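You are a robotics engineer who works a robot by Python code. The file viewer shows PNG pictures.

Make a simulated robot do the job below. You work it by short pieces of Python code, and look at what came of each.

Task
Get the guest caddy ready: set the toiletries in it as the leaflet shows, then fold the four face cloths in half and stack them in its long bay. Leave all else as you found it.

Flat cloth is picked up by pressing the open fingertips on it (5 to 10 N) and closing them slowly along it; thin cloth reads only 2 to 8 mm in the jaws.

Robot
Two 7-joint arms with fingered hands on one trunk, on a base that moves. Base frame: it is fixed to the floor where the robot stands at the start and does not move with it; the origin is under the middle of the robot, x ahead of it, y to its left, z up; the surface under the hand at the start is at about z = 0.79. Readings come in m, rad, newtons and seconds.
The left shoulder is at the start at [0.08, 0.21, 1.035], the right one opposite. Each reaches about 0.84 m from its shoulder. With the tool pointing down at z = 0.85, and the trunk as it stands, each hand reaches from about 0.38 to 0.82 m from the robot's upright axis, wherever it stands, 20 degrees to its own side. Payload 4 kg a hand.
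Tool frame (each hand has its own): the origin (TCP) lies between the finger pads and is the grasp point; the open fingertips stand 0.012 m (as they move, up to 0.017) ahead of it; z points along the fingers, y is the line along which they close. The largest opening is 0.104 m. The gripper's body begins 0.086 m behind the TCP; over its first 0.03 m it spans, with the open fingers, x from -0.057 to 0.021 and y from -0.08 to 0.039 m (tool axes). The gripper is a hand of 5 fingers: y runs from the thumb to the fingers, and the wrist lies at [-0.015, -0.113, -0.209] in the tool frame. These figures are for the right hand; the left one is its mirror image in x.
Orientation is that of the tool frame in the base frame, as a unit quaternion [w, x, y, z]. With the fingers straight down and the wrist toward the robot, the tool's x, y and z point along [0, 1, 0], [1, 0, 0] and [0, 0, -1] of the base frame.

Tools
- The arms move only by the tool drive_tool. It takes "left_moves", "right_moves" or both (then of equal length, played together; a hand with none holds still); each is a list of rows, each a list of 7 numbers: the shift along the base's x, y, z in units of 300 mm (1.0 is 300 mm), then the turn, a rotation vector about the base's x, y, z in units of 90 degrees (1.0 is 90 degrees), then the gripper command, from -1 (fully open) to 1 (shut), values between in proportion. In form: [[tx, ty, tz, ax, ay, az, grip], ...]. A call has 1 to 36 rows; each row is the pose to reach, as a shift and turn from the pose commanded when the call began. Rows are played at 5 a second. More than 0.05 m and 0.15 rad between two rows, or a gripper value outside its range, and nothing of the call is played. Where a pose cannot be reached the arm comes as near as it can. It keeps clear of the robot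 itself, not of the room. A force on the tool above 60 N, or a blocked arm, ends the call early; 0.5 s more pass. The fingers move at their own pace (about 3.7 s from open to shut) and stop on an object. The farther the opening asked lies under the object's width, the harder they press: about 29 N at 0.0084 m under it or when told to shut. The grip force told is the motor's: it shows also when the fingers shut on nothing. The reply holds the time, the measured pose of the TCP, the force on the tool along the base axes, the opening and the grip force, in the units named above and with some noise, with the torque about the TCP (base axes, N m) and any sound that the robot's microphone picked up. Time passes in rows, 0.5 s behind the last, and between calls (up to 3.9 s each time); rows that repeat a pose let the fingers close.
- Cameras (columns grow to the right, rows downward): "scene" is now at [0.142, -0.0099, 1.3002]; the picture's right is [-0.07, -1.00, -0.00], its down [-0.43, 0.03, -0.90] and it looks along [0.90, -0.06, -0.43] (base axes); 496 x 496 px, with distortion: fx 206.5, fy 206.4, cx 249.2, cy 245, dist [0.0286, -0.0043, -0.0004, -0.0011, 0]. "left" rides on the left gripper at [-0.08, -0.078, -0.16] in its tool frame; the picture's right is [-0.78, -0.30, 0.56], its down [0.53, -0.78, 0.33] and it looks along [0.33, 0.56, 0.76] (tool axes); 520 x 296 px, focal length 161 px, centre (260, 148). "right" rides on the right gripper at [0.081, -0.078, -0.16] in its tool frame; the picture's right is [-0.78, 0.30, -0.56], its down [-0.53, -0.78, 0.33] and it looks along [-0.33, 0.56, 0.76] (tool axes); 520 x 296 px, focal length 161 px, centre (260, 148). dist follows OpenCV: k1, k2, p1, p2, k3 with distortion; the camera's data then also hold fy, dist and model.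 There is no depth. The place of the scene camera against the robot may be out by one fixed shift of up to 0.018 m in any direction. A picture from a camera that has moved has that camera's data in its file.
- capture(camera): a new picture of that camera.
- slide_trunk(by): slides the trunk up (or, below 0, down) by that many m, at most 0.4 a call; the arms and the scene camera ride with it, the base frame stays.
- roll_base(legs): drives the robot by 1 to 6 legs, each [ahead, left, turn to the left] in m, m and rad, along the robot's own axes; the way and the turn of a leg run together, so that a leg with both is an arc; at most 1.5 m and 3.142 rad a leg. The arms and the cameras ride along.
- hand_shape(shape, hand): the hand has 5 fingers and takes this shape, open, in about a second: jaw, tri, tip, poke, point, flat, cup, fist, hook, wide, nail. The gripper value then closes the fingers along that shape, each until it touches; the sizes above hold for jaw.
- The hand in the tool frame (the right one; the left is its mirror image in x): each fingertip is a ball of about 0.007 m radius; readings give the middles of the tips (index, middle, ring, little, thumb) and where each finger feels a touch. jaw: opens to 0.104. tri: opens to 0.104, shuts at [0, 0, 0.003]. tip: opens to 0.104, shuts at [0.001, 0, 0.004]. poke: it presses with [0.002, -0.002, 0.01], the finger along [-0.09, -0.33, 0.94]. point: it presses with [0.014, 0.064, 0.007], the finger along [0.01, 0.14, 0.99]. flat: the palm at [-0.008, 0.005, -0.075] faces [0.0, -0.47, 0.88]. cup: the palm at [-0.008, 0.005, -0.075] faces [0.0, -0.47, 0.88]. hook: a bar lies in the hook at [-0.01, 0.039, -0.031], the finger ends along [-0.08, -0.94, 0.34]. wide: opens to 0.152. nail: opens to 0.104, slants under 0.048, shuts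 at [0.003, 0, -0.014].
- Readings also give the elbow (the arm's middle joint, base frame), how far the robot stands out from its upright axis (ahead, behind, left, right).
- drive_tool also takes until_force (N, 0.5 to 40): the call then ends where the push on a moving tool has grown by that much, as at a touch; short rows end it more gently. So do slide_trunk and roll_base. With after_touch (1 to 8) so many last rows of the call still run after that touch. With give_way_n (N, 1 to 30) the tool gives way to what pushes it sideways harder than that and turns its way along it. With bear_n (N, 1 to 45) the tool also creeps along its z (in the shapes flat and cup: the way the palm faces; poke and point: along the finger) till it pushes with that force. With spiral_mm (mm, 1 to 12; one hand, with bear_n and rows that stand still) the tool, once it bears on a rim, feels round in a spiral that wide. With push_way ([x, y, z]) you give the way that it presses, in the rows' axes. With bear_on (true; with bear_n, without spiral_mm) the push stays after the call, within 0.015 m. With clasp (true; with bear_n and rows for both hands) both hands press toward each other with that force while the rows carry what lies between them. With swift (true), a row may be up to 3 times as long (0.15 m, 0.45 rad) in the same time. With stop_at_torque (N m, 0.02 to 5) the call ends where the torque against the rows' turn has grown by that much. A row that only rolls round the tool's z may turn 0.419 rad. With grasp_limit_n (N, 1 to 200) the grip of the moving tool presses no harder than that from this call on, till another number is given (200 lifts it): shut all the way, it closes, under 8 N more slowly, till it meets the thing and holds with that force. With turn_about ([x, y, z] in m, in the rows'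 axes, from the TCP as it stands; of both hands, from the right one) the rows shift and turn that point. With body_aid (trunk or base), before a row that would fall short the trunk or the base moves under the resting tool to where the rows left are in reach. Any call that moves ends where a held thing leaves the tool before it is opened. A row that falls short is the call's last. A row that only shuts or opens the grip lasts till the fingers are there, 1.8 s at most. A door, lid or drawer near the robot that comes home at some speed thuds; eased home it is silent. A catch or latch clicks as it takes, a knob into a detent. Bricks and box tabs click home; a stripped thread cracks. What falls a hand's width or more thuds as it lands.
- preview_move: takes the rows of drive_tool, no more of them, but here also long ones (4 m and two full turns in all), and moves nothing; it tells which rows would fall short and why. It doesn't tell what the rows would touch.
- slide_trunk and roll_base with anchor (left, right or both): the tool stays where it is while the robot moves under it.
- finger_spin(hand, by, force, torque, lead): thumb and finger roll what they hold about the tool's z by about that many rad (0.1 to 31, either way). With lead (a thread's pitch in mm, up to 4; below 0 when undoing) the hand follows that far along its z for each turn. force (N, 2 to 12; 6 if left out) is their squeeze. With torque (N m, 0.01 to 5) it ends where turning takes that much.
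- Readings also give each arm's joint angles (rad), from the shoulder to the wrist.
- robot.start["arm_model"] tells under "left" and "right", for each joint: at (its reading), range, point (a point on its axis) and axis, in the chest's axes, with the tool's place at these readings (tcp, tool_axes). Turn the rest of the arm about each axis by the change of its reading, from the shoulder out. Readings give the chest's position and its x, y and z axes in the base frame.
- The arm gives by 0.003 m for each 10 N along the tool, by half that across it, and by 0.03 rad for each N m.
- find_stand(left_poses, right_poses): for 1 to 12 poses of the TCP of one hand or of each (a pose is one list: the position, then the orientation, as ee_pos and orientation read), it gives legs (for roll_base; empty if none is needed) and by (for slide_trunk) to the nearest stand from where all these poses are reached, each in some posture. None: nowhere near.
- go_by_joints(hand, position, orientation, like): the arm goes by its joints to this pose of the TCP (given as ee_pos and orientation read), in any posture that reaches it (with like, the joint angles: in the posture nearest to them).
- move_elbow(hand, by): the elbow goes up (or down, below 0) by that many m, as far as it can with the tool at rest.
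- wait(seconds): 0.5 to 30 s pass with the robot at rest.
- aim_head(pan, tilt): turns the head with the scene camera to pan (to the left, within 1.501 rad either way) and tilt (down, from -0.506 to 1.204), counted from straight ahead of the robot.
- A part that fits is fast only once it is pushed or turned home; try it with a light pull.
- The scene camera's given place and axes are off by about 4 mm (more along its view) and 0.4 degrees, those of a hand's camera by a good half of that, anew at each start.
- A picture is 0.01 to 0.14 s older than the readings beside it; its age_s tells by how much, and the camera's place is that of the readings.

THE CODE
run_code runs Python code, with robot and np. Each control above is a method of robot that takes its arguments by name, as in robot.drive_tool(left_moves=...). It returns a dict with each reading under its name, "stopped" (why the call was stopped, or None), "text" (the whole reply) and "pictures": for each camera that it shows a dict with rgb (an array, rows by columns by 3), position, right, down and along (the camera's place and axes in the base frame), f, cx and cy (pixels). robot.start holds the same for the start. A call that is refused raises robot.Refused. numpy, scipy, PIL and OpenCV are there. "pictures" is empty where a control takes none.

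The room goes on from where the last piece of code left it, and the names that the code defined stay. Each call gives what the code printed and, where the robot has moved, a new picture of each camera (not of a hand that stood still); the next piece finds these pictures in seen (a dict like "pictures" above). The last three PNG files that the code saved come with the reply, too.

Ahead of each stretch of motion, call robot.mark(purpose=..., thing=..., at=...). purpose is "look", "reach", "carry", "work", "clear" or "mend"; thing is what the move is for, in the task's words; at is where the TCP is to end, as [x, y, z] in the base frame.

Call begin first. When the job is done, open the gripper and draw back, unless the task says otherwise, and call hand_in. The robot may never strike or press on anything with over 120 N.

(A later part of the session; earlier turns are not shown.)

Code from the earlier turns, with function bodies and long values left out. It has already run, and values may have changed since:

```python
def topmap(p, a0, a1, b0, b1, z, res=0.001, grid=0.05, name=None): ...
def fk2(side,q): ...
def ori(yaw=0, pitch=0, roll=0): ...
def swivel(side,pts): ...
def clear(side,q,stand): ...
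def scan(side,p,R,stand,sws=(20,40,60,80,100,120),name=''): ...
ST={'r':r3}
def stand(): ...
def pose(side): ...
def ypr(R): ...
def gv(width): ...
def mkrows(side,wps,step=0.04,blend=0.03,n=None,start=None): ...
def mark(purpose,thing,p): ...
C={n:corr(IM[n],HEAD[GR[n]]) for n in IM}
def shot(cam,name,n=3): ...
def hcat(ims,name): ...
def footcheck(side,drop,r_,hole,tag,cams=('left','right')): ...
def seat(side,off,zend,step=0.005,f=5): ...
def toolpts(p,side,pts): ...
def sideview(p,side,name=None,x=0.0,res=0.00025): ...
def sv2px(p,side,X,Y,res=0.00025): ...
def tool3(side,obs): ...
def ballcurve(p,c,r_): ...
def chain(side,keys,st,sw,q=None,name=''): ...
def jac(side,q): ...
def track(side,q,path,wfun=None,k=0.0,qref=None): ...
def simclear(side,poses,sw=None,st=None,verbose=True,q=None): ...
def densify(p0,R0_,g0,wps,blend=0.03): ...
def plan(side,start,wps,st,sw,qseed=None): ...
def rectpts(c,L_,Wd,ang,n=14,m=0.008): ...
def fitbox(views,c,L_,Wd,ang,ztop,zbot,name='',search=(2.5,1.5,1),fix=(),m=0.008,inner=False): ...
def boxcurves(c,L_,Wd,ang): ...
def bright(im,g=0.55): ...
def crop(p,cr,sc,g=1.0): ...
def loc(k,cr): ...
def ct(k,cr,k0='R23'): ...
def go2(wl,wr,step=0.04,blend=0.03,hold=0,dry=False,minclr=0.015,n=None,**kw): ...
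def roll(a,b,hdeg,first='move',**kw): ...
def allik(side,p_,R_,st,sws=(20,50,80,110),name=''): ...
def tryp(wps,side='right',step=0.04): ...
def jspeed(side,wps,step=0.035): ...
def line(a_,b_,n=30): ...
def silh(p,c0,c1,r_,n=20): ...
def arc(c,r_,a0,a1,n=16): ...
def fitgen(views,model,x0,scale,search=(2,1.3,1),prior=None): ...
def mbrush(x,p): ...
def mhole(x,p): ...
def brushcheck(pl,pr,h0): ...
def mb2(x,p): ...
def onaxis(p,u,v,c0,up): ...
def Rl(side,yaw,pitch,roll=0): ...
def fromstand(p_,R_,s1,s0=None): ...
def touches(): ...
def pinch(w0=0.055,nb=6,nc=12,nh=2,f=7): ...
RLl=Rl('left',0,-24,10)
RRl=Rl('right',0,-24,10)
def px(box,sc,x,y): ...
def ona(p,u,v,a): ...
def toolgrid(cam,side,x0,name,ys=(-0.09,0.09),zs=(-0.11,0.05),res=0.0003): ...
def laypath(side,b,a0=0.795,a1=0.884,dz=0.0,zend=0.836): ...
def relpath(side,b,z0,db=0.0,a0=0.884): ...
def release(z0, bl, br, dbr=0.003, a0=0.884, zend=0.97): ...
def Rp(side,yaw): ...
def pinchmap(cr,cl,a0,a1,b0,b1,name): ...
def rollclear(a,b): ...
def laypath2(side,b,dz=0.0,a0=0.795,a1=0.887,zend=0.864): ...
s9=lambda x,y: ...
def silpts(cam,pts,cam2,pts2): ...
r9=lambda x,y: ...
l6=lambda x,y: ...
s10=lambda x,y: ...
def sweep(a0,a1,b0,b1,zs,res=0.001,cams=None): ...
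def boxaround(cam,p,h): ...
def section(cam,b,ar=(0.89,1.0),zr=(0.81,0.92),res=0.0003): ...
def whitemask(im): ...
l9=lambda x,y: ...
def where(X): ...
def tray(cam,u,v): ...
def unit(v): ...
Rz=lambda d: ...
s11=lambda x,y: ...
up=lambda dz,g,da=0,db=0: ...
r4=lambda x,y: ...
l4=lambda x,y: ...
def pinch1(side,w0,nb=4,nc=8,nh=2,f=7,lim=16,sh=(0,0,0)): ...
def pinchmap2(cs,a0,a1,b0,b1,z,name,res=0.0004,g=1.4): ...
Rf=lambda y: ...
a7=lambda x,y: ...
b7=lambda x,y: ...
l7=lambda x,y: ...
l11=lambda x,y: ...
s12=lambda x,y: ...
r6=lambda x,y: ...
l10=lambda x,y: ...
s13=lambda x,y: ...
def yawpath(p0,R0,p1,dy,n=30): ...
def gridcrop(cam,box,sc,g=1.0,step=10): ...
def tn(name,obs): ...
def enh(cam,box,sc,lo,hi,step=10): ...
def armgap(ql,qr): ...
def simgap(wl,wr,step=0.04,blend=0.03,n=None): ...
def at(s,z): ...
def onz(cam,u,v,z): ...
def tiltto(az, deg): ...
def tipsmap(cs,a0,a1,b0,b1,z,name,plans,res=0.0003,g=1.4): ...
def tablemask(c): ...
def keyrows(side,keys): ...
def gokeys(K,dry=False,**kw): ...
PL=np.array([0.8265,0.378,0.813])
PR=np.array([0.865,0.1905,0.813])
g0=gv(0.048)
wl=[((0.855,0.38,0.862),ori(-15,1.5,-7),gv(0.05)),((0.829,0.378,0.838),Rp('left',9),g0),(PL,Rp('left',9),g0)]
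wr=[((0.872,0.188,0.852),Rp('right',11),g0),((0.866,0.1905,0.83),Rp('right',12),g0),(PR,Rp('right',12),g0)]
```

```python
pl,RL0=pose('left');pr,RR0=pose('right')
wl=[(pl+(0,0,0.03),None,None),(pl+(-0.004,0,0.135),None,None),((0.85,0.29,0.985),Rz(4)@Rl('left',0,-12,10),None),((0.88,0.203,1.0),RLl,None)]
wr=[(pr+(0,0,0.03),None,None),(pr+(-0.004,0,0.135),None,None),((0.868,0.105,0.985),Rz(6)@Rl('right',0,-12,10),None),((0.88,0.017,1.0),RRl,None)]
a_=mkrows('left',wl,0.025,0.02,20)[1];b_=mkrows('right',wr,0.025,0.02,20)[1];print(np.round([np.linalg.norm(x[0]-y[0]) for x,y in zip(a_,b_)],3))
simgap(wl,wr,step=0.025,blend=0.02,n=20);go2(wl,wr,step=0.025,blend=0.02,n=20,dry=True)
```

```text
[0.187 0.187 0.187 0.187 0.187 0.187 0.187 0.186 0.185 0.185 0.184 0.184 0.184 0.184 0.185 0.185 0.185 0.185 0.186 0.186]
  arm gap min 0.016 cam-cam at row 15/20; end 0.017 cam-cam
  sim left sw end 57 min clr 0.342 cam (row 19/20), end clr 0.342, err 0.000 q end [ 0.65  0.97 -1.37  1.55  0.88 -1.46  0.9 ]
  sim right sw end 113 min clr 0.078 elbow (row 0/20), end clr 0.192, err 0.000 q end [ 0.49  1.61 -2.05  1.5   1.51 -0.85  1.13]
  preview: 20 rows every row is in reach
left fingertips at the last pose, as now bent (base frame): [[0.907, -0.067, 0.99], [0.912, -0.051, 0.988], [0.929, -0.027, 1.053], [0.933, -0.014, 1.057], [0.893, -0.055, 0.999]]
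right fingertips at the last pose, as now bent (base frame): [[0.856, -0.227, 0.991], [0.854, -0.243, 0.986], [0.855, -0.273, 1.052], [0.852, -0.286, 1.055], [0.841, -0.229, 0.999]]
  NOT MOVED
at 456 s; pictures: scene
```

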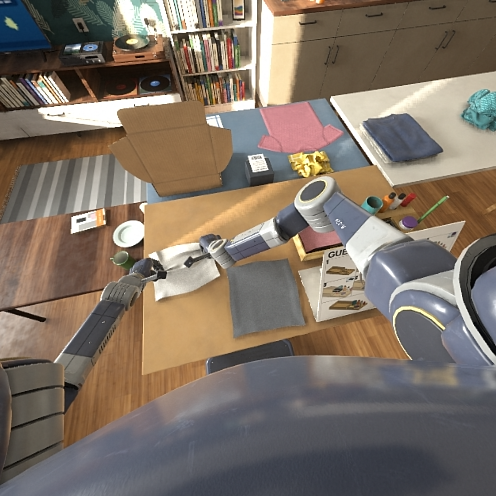

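```python
mark('work','white face cloth (fold in half)',(0.88,0.017,1.0))
go2(wl,wr,step=0.025,blend=0.02,n=24,hold=1)
print(ST['r']['left_fingertips'],ST['r']['right_fingertips'])
shot('scene','s16',4);shot('right','r16',3);shot('left','l16',3)
hcat([gridcrop('r16',(0,0,340,296),3,1.2,20),gridcrop('l16',(200,0,520,296),3,1.8,20)],'r.png')
gridcrop('s16',(170,170,330,310),6,1.2).save('s.png')
rollclear(0.40,-0.317)
```

```text
sim left sw end 58 min clr 0.342 cam (row 23/24), end clr 0.342, err 0.000 q end [ 0.65  0.97 -1.37  1.55  0.89 -1.46  0.9 ]
  sim right sw end 112 min clr 0.077 elbow (row 0/24), end clr 0.192, err 0.000 q end [ 0.49  1.61 -2.05  1.5   1.51 -0.85  1.13]
t 462.4 stand [ 0.399  0.109  1.347 -1.319] stopped None
  left [0.8778 0.2027 0.9964] ypr [  0.1 -24.3 -10.3] w 0.0073 ff 15.8 F [ 0.  -0.4 -0.2] sw 64 clr 0.342 cam q [ 0.68  1.04 -1.47  1.56  0.96 -1.39  0.95]
  right [0.8763 0.0167 0.9962] ypr [  0.2 -24.7  10.3] w 0.0099 ff 15.9 F [ 1.8  0.2 -2.1] sw 112 clr 0.191 thumb q [ 0.5   1.6  -2.04  1.52  1.5  -0.86  1.14]
[[-0.0089, 0.0109, 0.0032], [0.0075, 0.0108, 0.0031], [0.0248, -0.0055, -0.0656], [0.0367, -0.0063, -0.0709], [-0.0022, -0.0086, 0.0025]] [[0.0093, 0.0102, 0.0042], [-0.0085, 0.0104, 0.0023], [-0.0242, -0.0045, -0.0651], [-0.0376, -0.0053, -0.0703], [0.0021, -0.0065, 0.0009]]
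['191t', '162t', '140t', '127t', '125t', '125t', '125t', '125t', '125t', '125t', '125t']
at 463 s; pictures: scene, right, left, r.png, s.png
```

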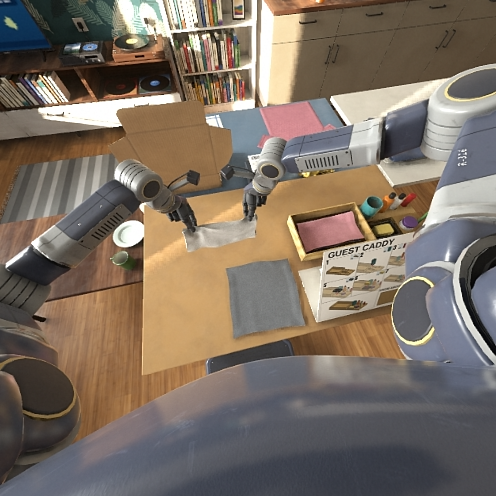

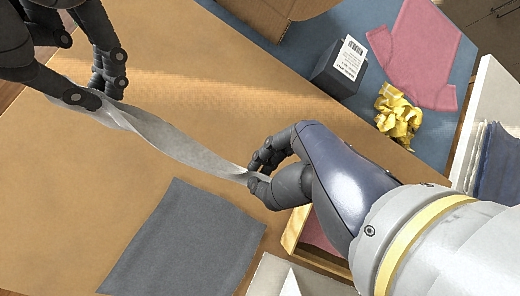

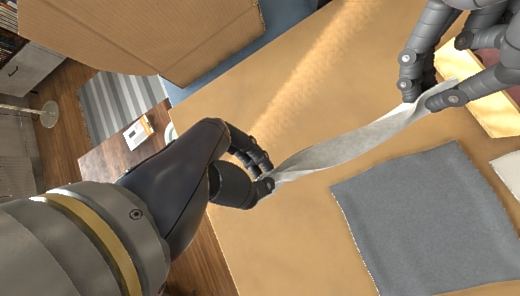

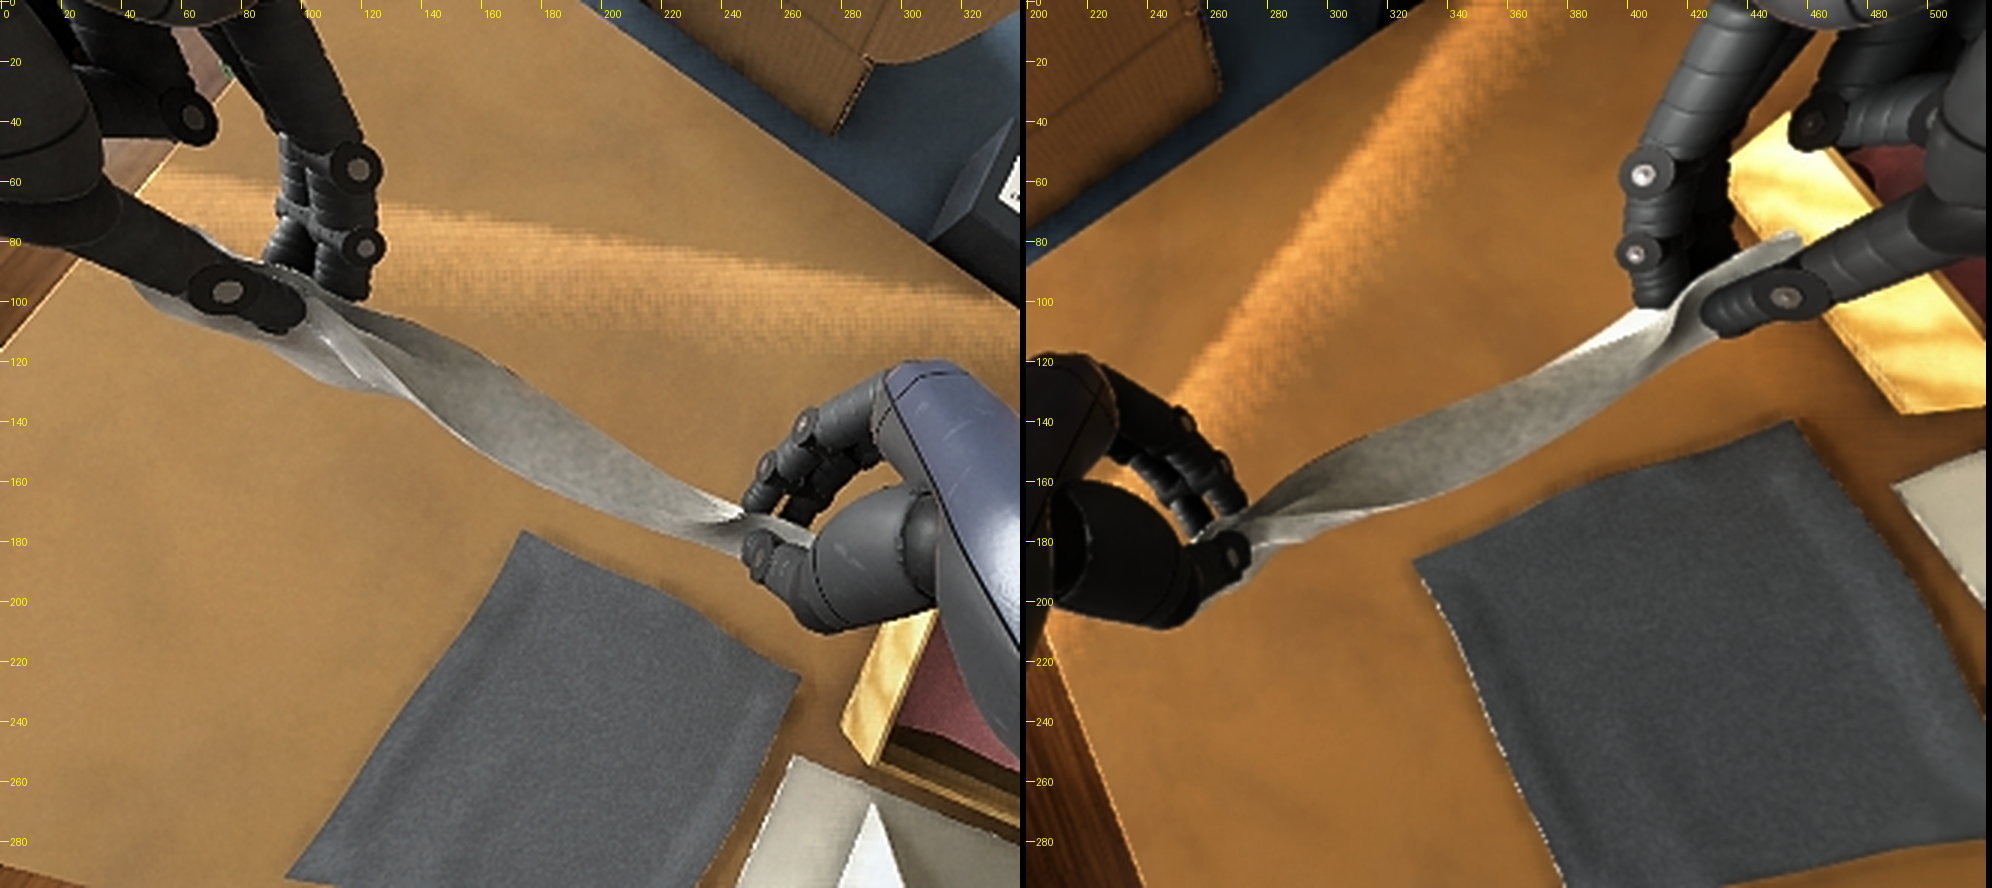

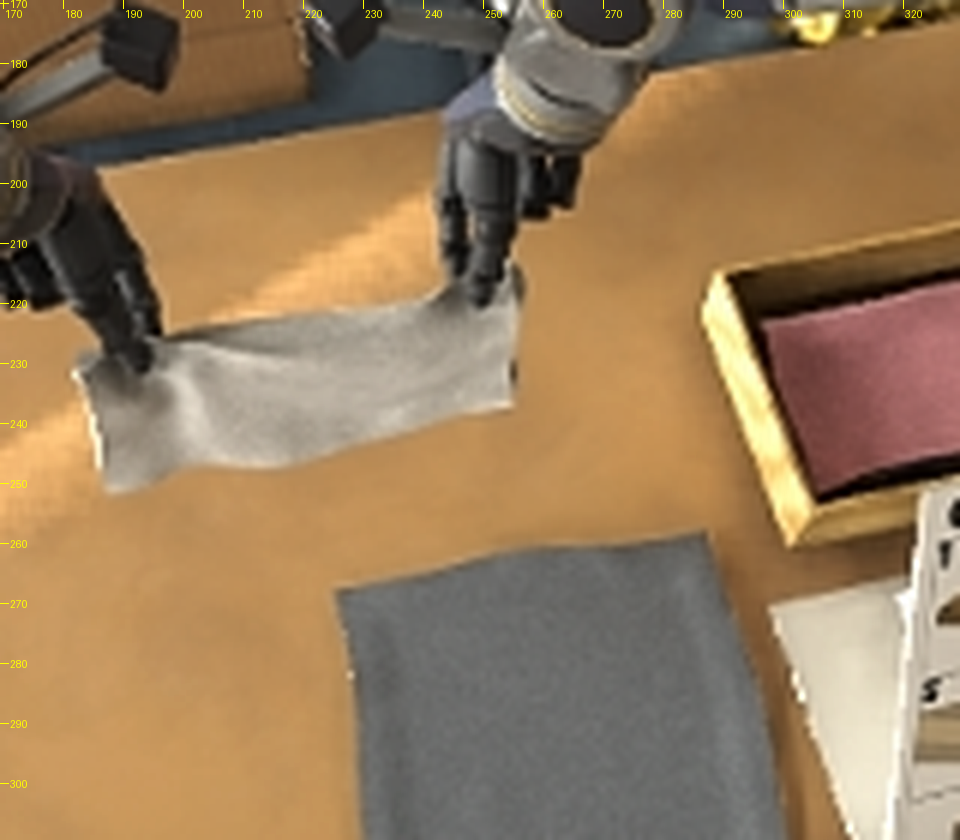

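```python
st2=(0.40,-0.317,1.347,-1.3)
for side,b in (('left',-0.221),('right',-0.4055)):
    p,R=pose(side);p=p+(0.001,-0.426,0)
    rows,poses=mkrows(side,laypath2(side,b,0.0,zend=0.864),0.016,0.018,start=(p,R));simclear(side,poses,st=st2)
hcat([enh('s16',(235,205,270,245),20,60,220,5),enh('s16',(175,220,210,260),20,60,255,5)],'s.png')
```

```text
sim left sw end 63 min clr 0.054 fore (row 17/18), end clr 0.054, err 0.000 q end [ 0.74  0.81 -1.7   1.38  0.62 -0.98  0.96]
  sim right sw end 113 min clr 0.054 thumb (row 6/18), end clr 0.077, err 0.000 q end [ 0.42  1.31 -2.25  1.34  0.95 -0.59  1.48]
at 463 s; pictures: s.png
```

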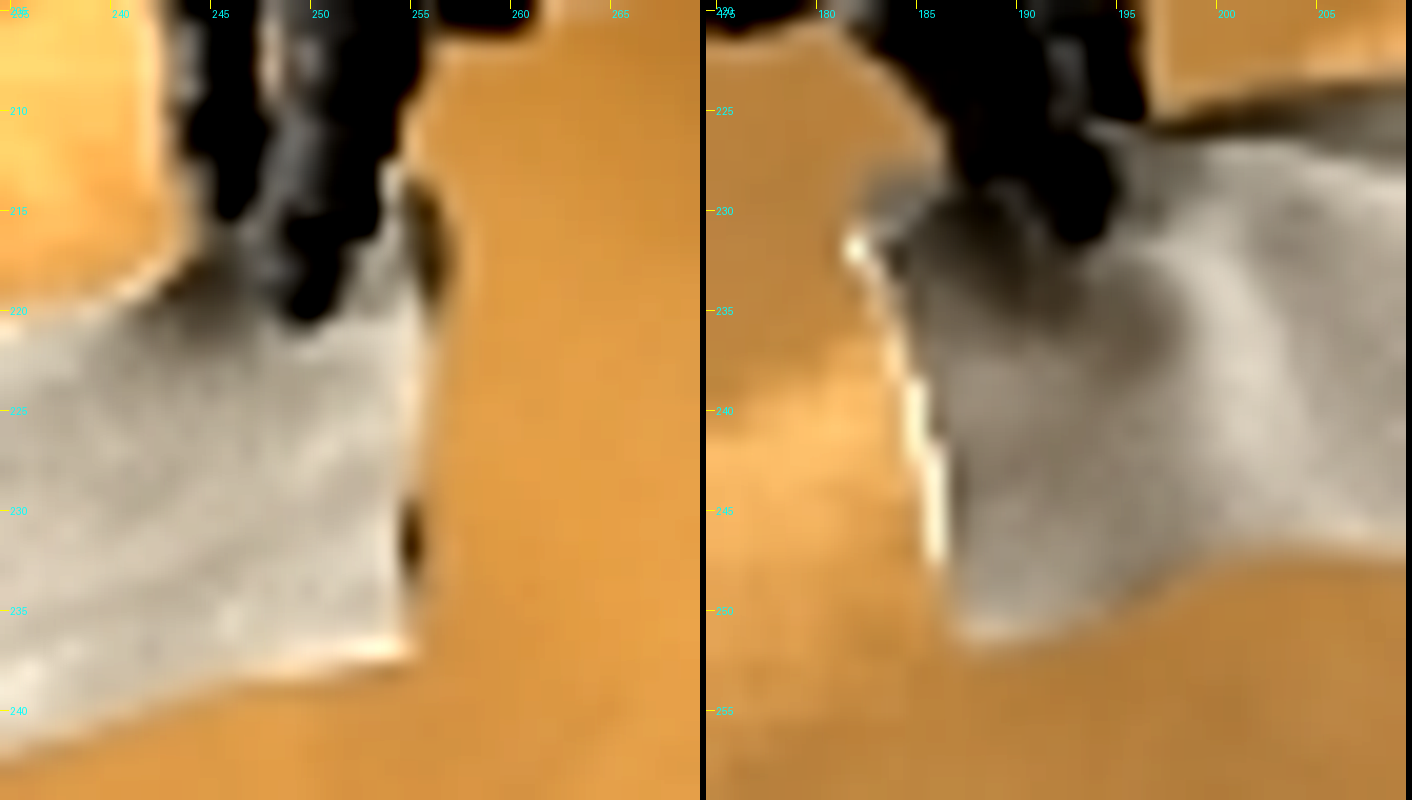

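```python
mark('carry','white face cloth',(0.878,-0.409,0.996))
roll(0.40,-0.317,-1)
shot('scene','s17',4);shot('right','r17',3);shot('left','l17',3)
hcat([bright(topmap(C[c],0.72,1.0,-0.56,-0.12,0.825,res=0.0007,grid=0.05),1.0) for c in ('s17','r17','l17')],'m.png')
```

```text
t 466.1 stand [ 0.398 -0.317  1.347 -2.024] stopped None
  left [ 0.8778 -0.229   0.9963] ypr [ -0.6 -24.2 -10.3] w 0.007 ff 16.1 F [ 0.2  1.2 -1. ] sw 64 clr 0.125 thumb q [ 0.68  1.04 -1.47  1.56  0.96 -1.39  0.95]
  right [ 0.8738 -0.415   0.996 ] ypr [ -0.6 -24.6  10.3] w 0.0099 ff 15.9 F [ 1.  -1.  -4.1] sw 112 clr 0.122 thumb q [ 0.5   1.6  -2.04  1.52  1.5  -0.86  1.14]
at 466 s; pictures: scene, right, left, m.png
```

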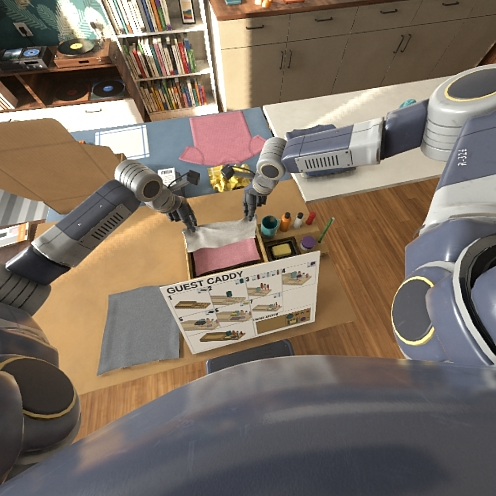

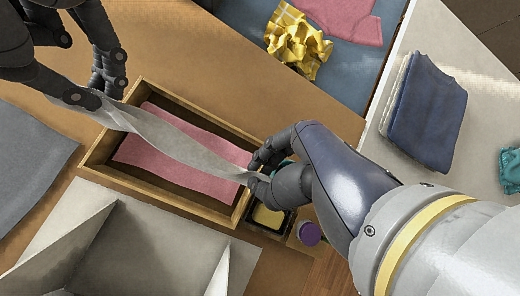

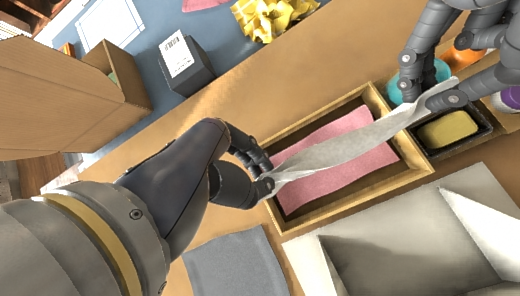

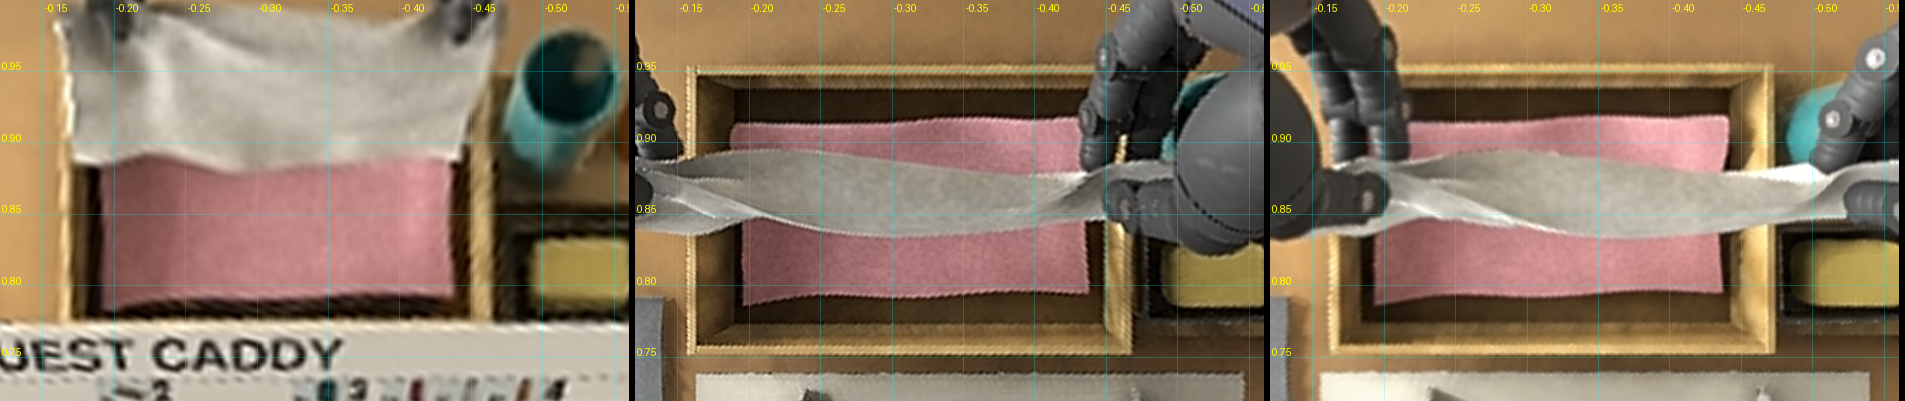

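```python
mark('carry','white face cloth',(0.889,-0.4065,0.864))
go2(laypath2('left',-0.2215,0.003,a0=0.797,a1=0.889,zend=0.864),laypath2('right',-0.4065,0.003,a0=0.797,a1=0.889,zend=0.864),step=0.016,blend=0.018,hold=1)
print(ST['r']['left_fingertips'],ST['r']['right_fingertips'])
shot('scene','s18',4);shot('right','r18',3);shot('left','l18',3)
hcat([gridcrop('r18',(0,0,340,296),3,1.0,20),gridcrop('l18',(200,0,520,296),3,1.3,20)],'r.png')
hcat([bright(topmap(C[c],0.72,1.0,-0.56,-0.12,0.825,res=0.0007,grid=0.05),1.0) for c in ('s18','r18','l18')],'m.png')
```

```text
sim left sw end 63 min clr 0.055 fore (row 17/18), end clr 0.055, err 0.000 q end [ 0.75  0.81 -1.7   1.37  0.62 -0.98  0.96]
  sim right sw end 113 min clr 0.055 thumb (row 5/18), end clr 0.079, err 0.000 q end [ 0.4   1.3  -2.24  1.31  0.98 -0.59  1.45]
t 470.2 stand [ 0.398 -0.316  1.348 -2.011] stopped None
  left [ 0.889  -0.2213  0.8633] ypr [ -0.1 -15.  -10. ] w 0.007 ff 16.2 F [ 0.   2.1 -0.6] sw 62 clr 0.055 fore q [ 0.76  0.81 -1.69  1.38  0.62 -0.98  0.95]
  right [ 0.8888 -0.4052  0.8642] ypr [ -0.3 -15.1   9.8] w 0.0091 ff 16.1 F [ 0.3 -1.2 -2.8] sw 108 clr 0.079 wrist q [ 0.42  1.27 -2.18  1.32  0.94 -0.64  1.42]
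[[-0.0083, 0.0114, 0.0041], [0.0085, 0.0114, 0.003], [0.0248, -0.0055, -0.0656], [0.0367, -0.0063, -0.0709], [-0.0021, -0.0073, 0.0027]] [[0.0085, 0.0096, 0.0028], [-0.0085, 0.0104, 0.0023], [-0.0242, -0.0045, -0.0651], [-0.0376, -0.0053, -0.0703], [0.0021, -0.0065, 0.0009]]
at 470 s; pictures: scene, right, left, r.png, m.png
```

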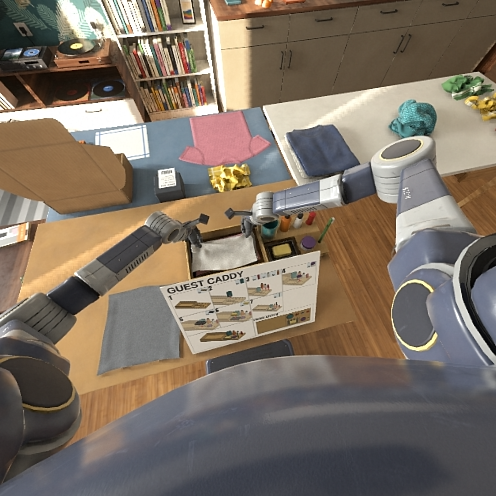

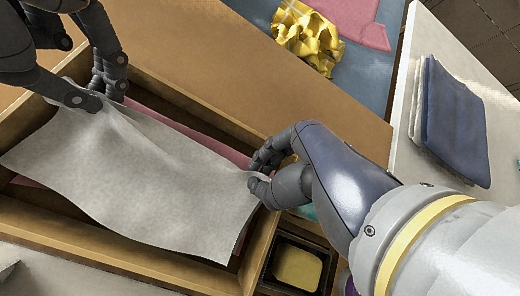

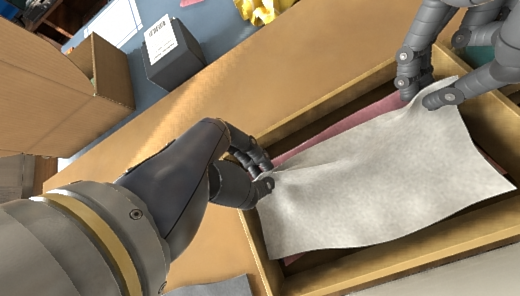

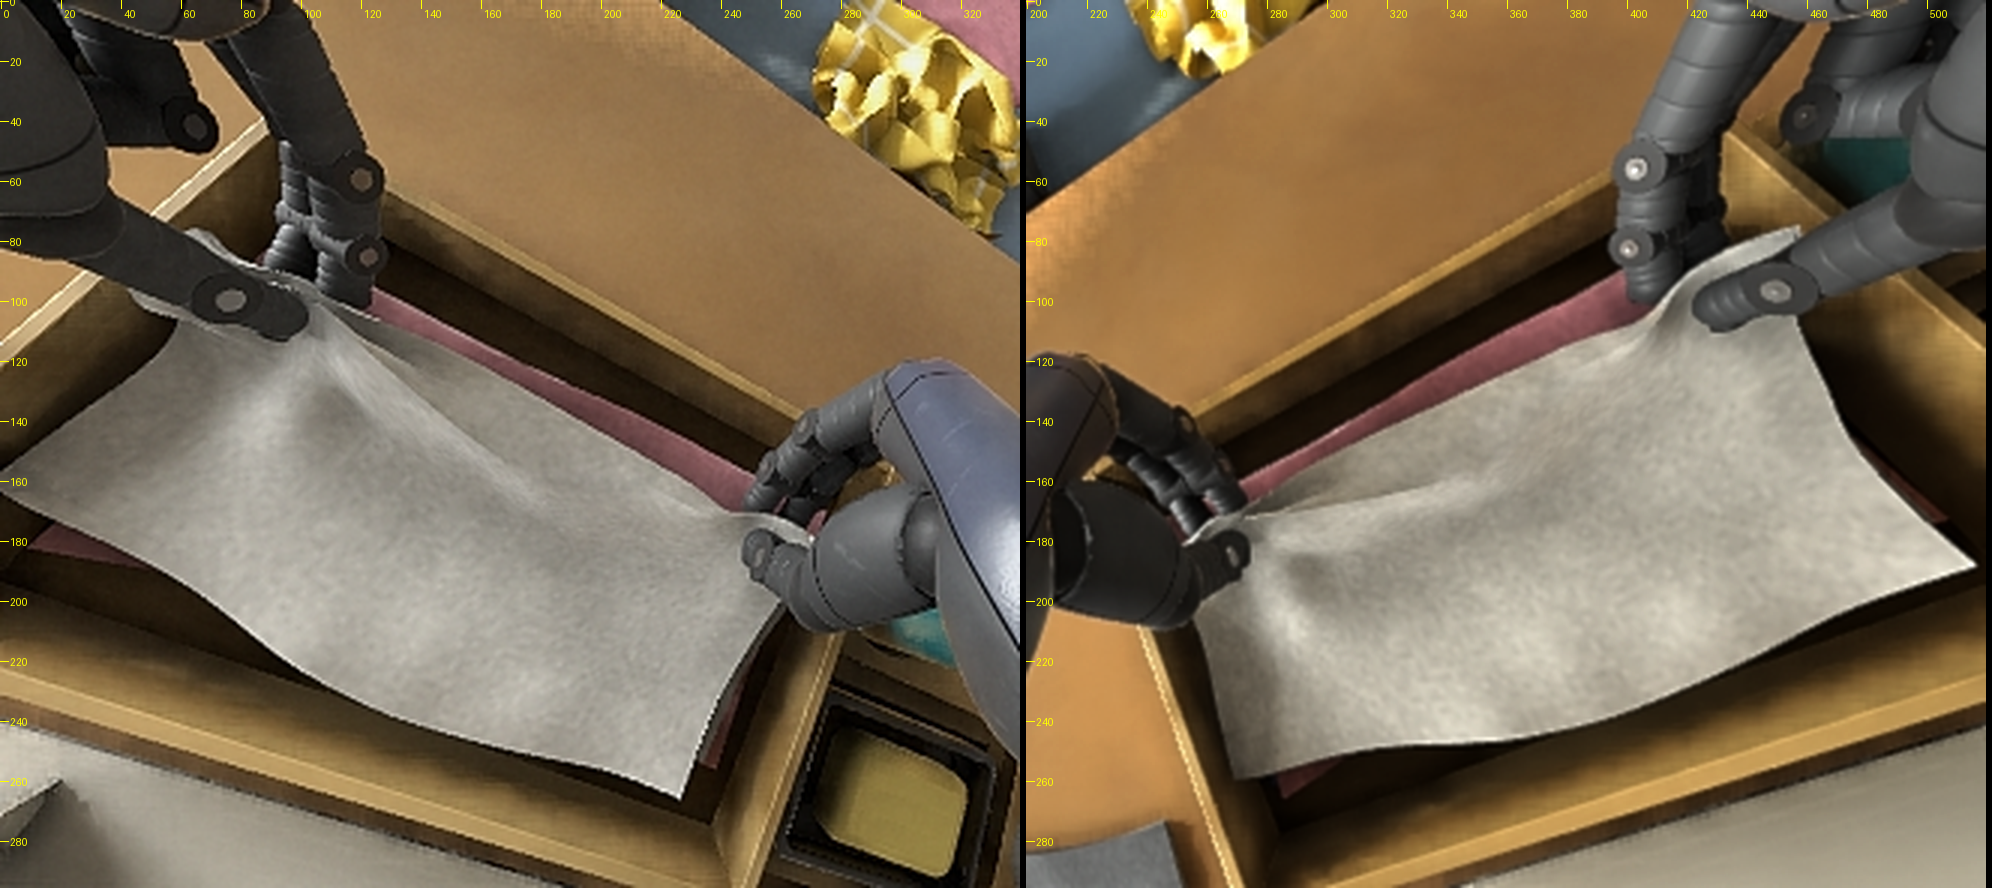

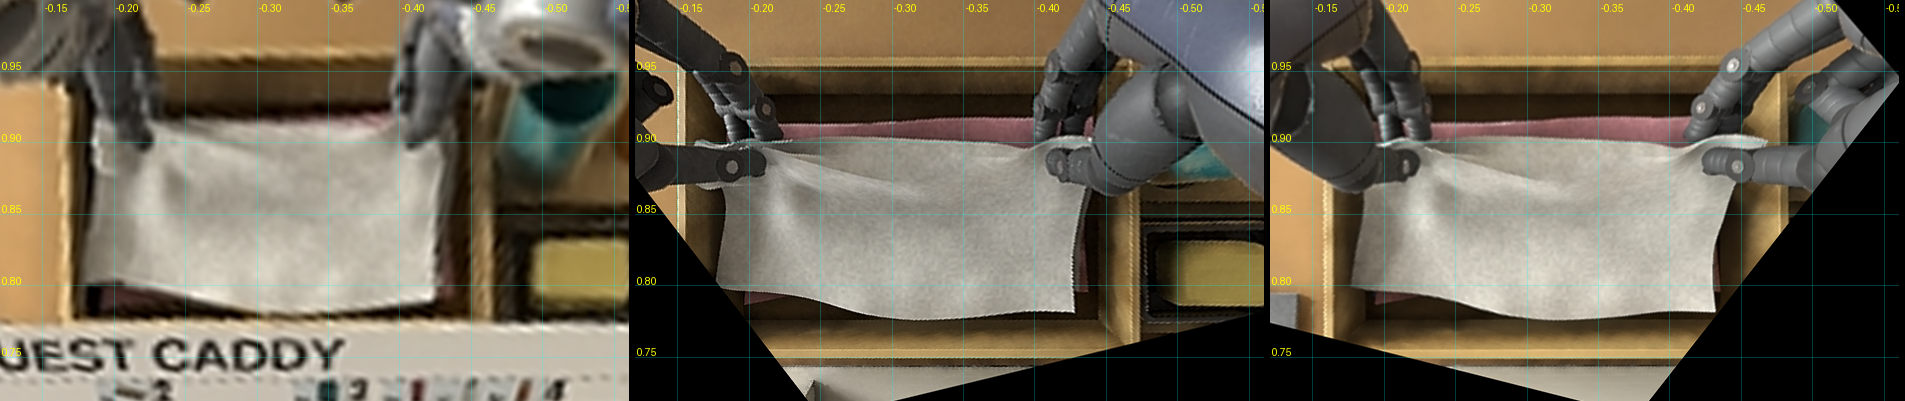

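```python
pl,RL0=pose('left');pr,RR0=pose('right')
K={}
for s,p in (('left',pl),('right',pr)):
    K[s]=[(1,p+(0.004,-0.002,-0.001),None,1.0),(5,p+(0.005,-0.002,0.005),None,gv(0.024)),(6,p+(0.006,-0.002,0.01),None,gv(0.03)),(9,p+(0.018,-0.002,0.036),Rl(s,0,-13,10),gv(0.042))]
mark('clear','white face cloth',K['right'][-1][1])
gokeys(K)
shot('scene','s19',4);shot('right','r19',3);shot('left','l19',3)
hcat([gridcrop('r19',(0,0,340,296),3,1.0,20),gridcrop('l19',(200,0,520,296),3,1.3,20)],'r.png')
hcat([bright(topmap(C[c],0.72,1.0,-0.56,-0.12,0.83,res=0.0007,grid=0.05),1.0) for c in ('s19','r19','l19')],'m.png')
```

```text
sim left sw end 63 min clr 0.055 fore (row 0/9), end clr 0.076, err 0.000 q end [ 0.73  0.86 -1.64  1.42  0.64 -1.03  0.96]
  sim right sw end 109 min clr 0.083 wrist (row 0/9), end clr 0.100, err 0.000 q end [ 0.44  1.34 -2.15  1.36  0.99 -0.65  1.38]
t 472.6 stand [ 0.397 -0.316  1.348 -2.011] stopped None
  left [ 0.9073 -0.2231  0.9007] ypr [ -0.2 -13.2  -9.9] w 0.0403 ff 0.0 F [-0.8  0.7 -2.4] sw 64 clr 0.079 fore q [ 0.73  0.88 -1.64  1.43  0.65 -1.04  0.96]
  right [ 0.9072 -0.4076  0.9007] ypr [  0.  -12.8  10. ] w 0.0398 ff 0.0 F [ 1.1  0.2 -4.2] sw 108 clr 0.100 wrist q [ 0.44  1.35 -2.14  1.37  0.98 -0.66  1.39]
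at 473 s; pictures: scene, right, left, r.png, m.png
```

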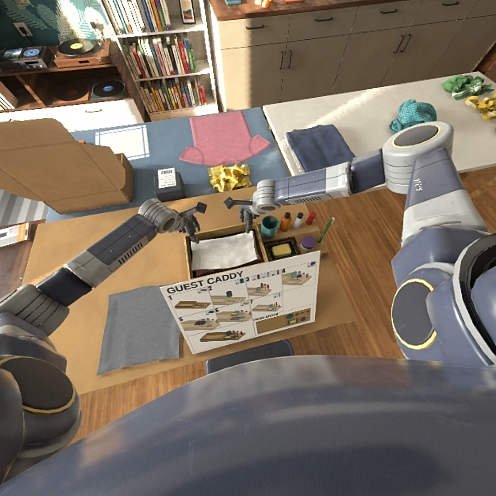

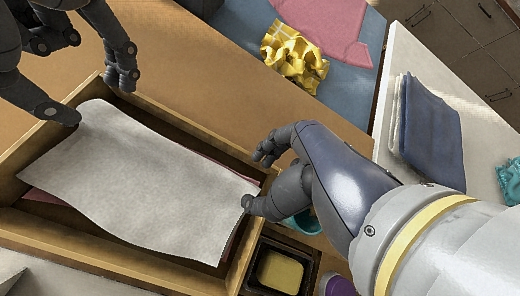

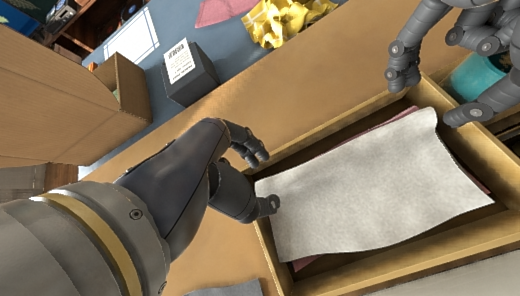

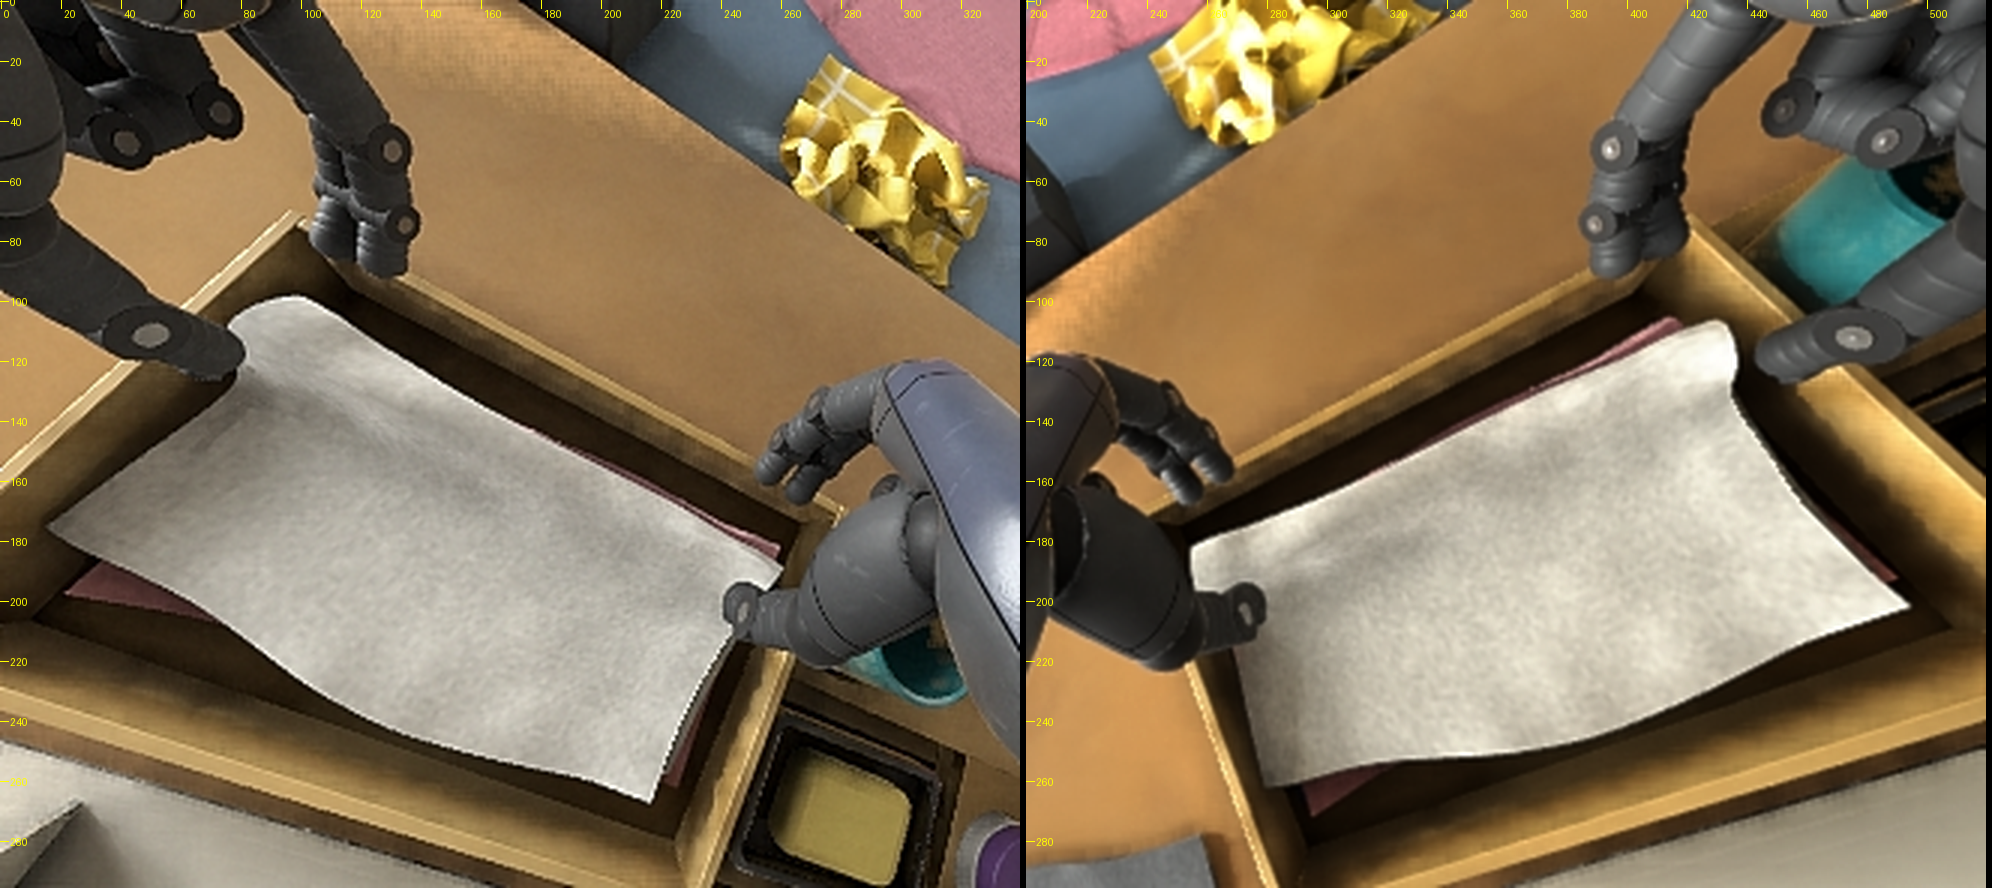

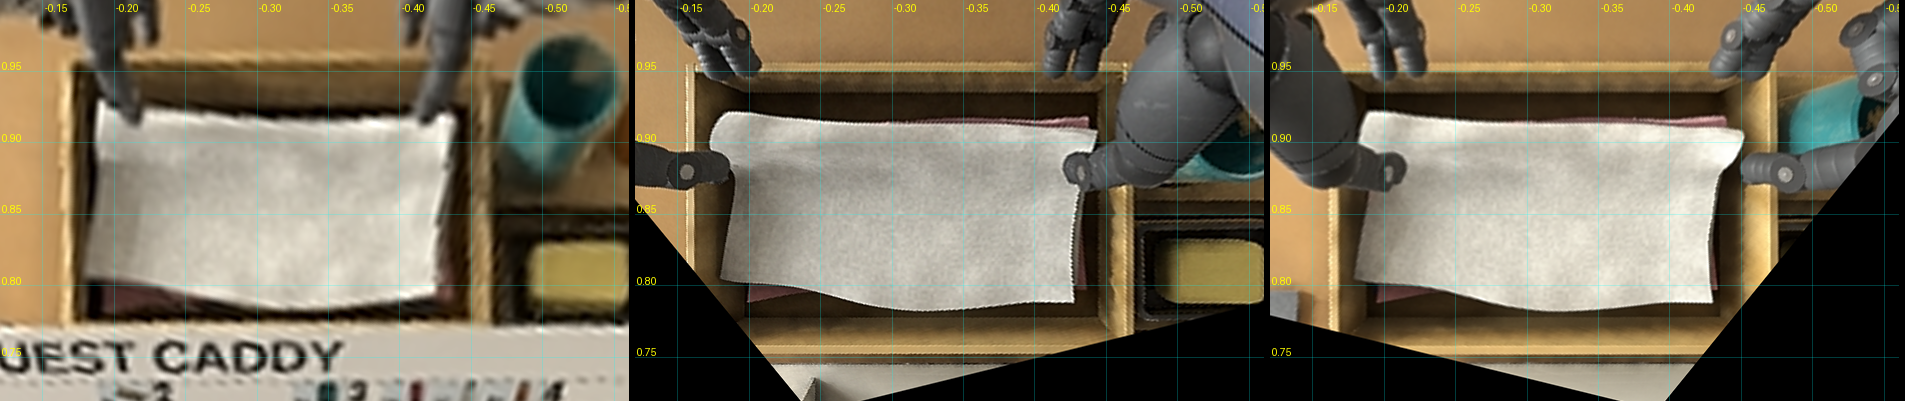

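```python
tn('white nearL',[('r19',16,175),('l19',279,261.5)]);tn('white nearR',[('r19',217,267),('l19',494,201.5)]);tn('white foldR',[('r19',261,189),('l19',433,108)])
tn('pink nearL',[('r19',21.5,197.5),('l19',294,271)])
topmap(C['s17'],0.48,0.86,-0.2,0.22,0.793,res=0.0006,grid=0.02,name='m.png')
for sa,sb in ((0.27,0.08),(0.33,0.08),(0.33,0.11),(0.40,0.11)):
    S=(sa,sb,1.347,-1.3);print(S)
    scan('left',(0.672,0.108,0.803),Rp('left',-3),S,sws=(40,60,80,100),name='L pinch')
    scan('left',(0.675,0.168,0.81),Rp('left',-3),S,sws=(40,60,80,100),name='L dragged')
    scan('right',(0.664,-0.025,0.803),Rp('right',-3),S,sws=(40,60,80,100,120),name='R pinch')
    scan('right',(0.664,-0.005,0.803),Rp('right',-3),S,sws=(40,60,80,100,120),name='R pinch+2')
```

```text
white nearL    [ 0.8048 -0.177   0.8258] [0.1 0.1]
white nearR    [ 0.7904 -0.4263  0.835 ] [0.2 0.2]
white foldR    [ 0.9032 -0.4359  0.8527] [1.9 1.9]
pink nearL     [ 0.7836 -0.1881  0.8126] [0.4 0.4]
(0.27, 0.08, 1.347, -1.3)
L pinch      l 40:+173c 60:+173c 80:+173c 100:+173c q4=1.47
L dragged    l 40:+232c 60:-- 80:-- 100:-- q4=1.55
R pinch      r 40:+38n 60:-- 80:-- 100:-- 120:-- q4=1.54
R pinch+2    r 40:+57n 60:-- 80:-- 100:-- 120:-- q4=1.53
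(0.33, 0.08, 1.347, -1.3)
L pinch      l 40:+173c 60:+173c 80:+173c 100:+173c q4=1.59
L dragged    l 40:+232c 60:+232c 80:-- 100:-- q4=1.67
R pinch      r 40:+38n 60:+37n 80:-- 100:-- 120:-- q4=1.66
R pinch+2    r 40:+57n 60:-- 80:-- 100:-- 120:-- q4=1.64
(0.33, 0.11, 1.347, -1.3)
L pinch      l 40:+173c 60:+173c 80:+173c 100:+173c q4=1.54
L dragged    l 40:+232c 60:-- 80:-- 100:-- q4=1.64
R pinch      r 40:+38n 60:+38n 80:-- 100:-- 120:-- q4=1.67
R pinch+2    r 40:+57n 60:+57n 80:-- 100:-- 120:-- q4=1.66
(0.4, 0.11, 1.347, -1.3)
L pinch      l 40:+173c 60:+173c 80:+173c 100:-- q4=1.62
L dragged    l 40:-- 60:-- 80:-- 100:-- 
R pinch      r 40:+38n 60:+38n 80:-- 100:-- 120:-- q4=1.76
R pinch+2    r 40:-- 60:-- 80:-- 100:-- 120:--
at 473 s; pictures: m.png
```

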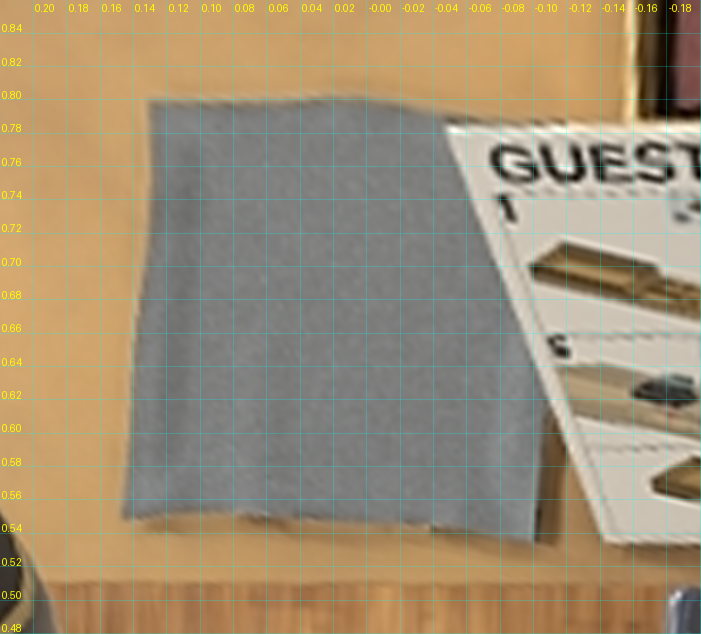

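```python
def simseq(segs,S,q0,starts,step=0.03):
    Rs=Rz(S[3]);q=dict(q0);cur=dict(starts)
    for name,Wd in segs:
        n=max(len(mkrows(s,w,step,0.02,start=cur[s])[0]) for s,w in Wd.items());Q={}
        for s in ('left','right'):
            if s in Wd:
                poses=mkrows(s,Wd[s],step,0.02,n,start=cur[s])[1];path=[(Rs.T@(p-np.array(S[:3])),Rs.T@R) for p,R in poses]
                Q[s]=track(s,q[s],path);cur[s]=poses[-1];q[s]=Q[s][-1]
                cl=min(clear(s,x,S) for x in Q[s]);err=max(np.linalg.norm(fk2(s,x)[0]-pp[0]) for x,pp in zip(Q[s],path))
                print('  %-8s %s sw %.0f clr %.3f %s err %.3f'%(name,s[0],swivel(s,fk2(s,q[s])[2]),cl[0],cl[1],err),np.round(q[s],2))
            else: Q[s]=[q[s]]*n
        print('           gap %.3f %s %s'%min(armgap(a,b) for a,b in zip(Q['left'],Q['right'])))
    return q,cur
q0={s:np.array(ST['r'][s+'_joint angles']) for s in ('left','right')}
up={'left':[((0.925,-0.222,0.96),Rl('left',0,-6,10),None),((0.925,-0.215,0.985),Rl('left',0,0,10),None)],'right':[((0.925,-0.407,0.96),Rl('right',0,-6,10),None),((0.925,-0.415,0.985),Rl('right',0,0,10),None)]}
q1,cur=simseq([('up',up)],stand(),q0,{s:pose(s) for s in q0})
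for sa,sb in ((0.22,0.09),(0.28,0.09)):
    S=(sa,sb,1.347,-2.0);print(S);d=np.array([sa-stand()[0],sb-stand()[1],0]);c2={s:(cur[s][0]+d,cur[s][1]) for s in cur}
    print('  roll clr',[round(min(clear(s,q1[s],(stand()[0]+t*d[0],stand()[1]+t*d[1],1.347,-2))[0] for s in q1),3) for t in np.linspace(0,1,9)])
    segs=[('reach',{'left':[((0.685,0.115,0.86),Rp('left',-3),None),((0.672,0.108,0.813),None,None)],'right':[((0.735,-0.02,0.93),Rp('right',-3),None)]}),
          ('drag',{'left':[((0.668,0.195,0.81),None,None)],'right':[((0.675,0.0,0.87),None,None),((0.66,0.003,0.813),None,None)]}),
          ('lift',{'left':[((0.67,0.193,0.94),None,None),((sa+0.51,sb+0.093,1.0),RLl,None)],'right':[((0.662,0.005,0.94),None,None),((sa+0.51,sb-0.093,1.0),RRl,None)]})]
    simseq(segs,S,q1,c2)
```

```text
up       l sw 63 clr 0.083 fore err 0.000 [ 0.84  0.93 -1.63  1.68  0.48 -1.09  1.06]
  up       r sw 106 clr 0.102 wrist err 0.000 [ 0.57  1.47 -2.07  1.62  0.68 -0.76  1.62]
           gap 0.015 cam cam
(0.22, 0.09, 1.347, -2.0)
  roll clr [np.float64(0.105), np.float64(0.098), np.float64(0.087), np.float64(0.079), np.float64(0.067), np.float64(0.051), np.float64(0.032), np.float64(0.029), np.float64(0.062)]
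  reach    l sw 48 clr 0.175 cam err 0.000 [ 0.76  0.53 -1.87  1.38 -0.1  -0.81  1.35]
  reach    r sw 101 clr 0.044 neck err 0.000 [ 0.6   1.29 -2.12  1.58  0.42 -0.78  1.75]
           gap 0.016 cam cam
  drag     l sw 63 clr 0.181 cam err 0.000 [ 1.1   0.68 -2.13  1.46 -0.03 -0.66  1.32]
  drag     r sw 89 clr 0.047 neck err 0.000 [ 0.63  0.92 -2.27  1.44 -0.04 -0.81  1.96]
           gap 0.013 cam cam
  lift     l sw 74 clr 0.260 cam err 0.000 [ 0.63  1.18 -1.55  1.44  1.1  -1.28  0.95]
  lift     r sw 104 clr 0.067 neck err 0.000 [ 0.47  1.52 -1.93  1.37  1.48 -0.95  1.01]
           gap 0.017 cam cam
(0.28, 0.09, 1.347, -2.0)
  roll clr [np.float64(0.105), np.float64(0.103), np.float64(0.094), np.float64(0.087), np.float64(0.081), np.float64(0.077), np.float64(0.067), np.float64(0.064), np.float64(0.084)]
  reach    l sw 42 clr 0.175 cam err 0.000 [ 1.01  0.48 -2.17  1.52 -0.25 -0.88  1.46]
  reach    r sw 97 clr 0.044 neck err 0.000 [ 0.71  1.25 -2.19  1.78  0.26 -0.91  1.84]
           gap 0.017 cam cam
  drag     l sw 65 clr 0.181 cam err 0.000 [ 1.24  0.72 -2.39  1.61 -0.22 -0.73  1.55]
  drag     r sw 85 clr 0.047 neck err 0.000 [ 0.73  0.88 -2.41  1.59 -0.18 -0.94  2.06]
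           gap 0.013 cam cam
  lift     l sw 77 clr 0.260 cam err 0.000 [ 0.63  1.21 -1.59  1.44  1.13 -1.26  0.96]
  lift     r sw 102 clr 0.067 neck err 0.000 [ 0.48  1.49 -1.89  1.37  1.45 -0.98  1.01]
           gap 0.017 cam cam
at 473 s; pictures: none, as the robot has not moved
```

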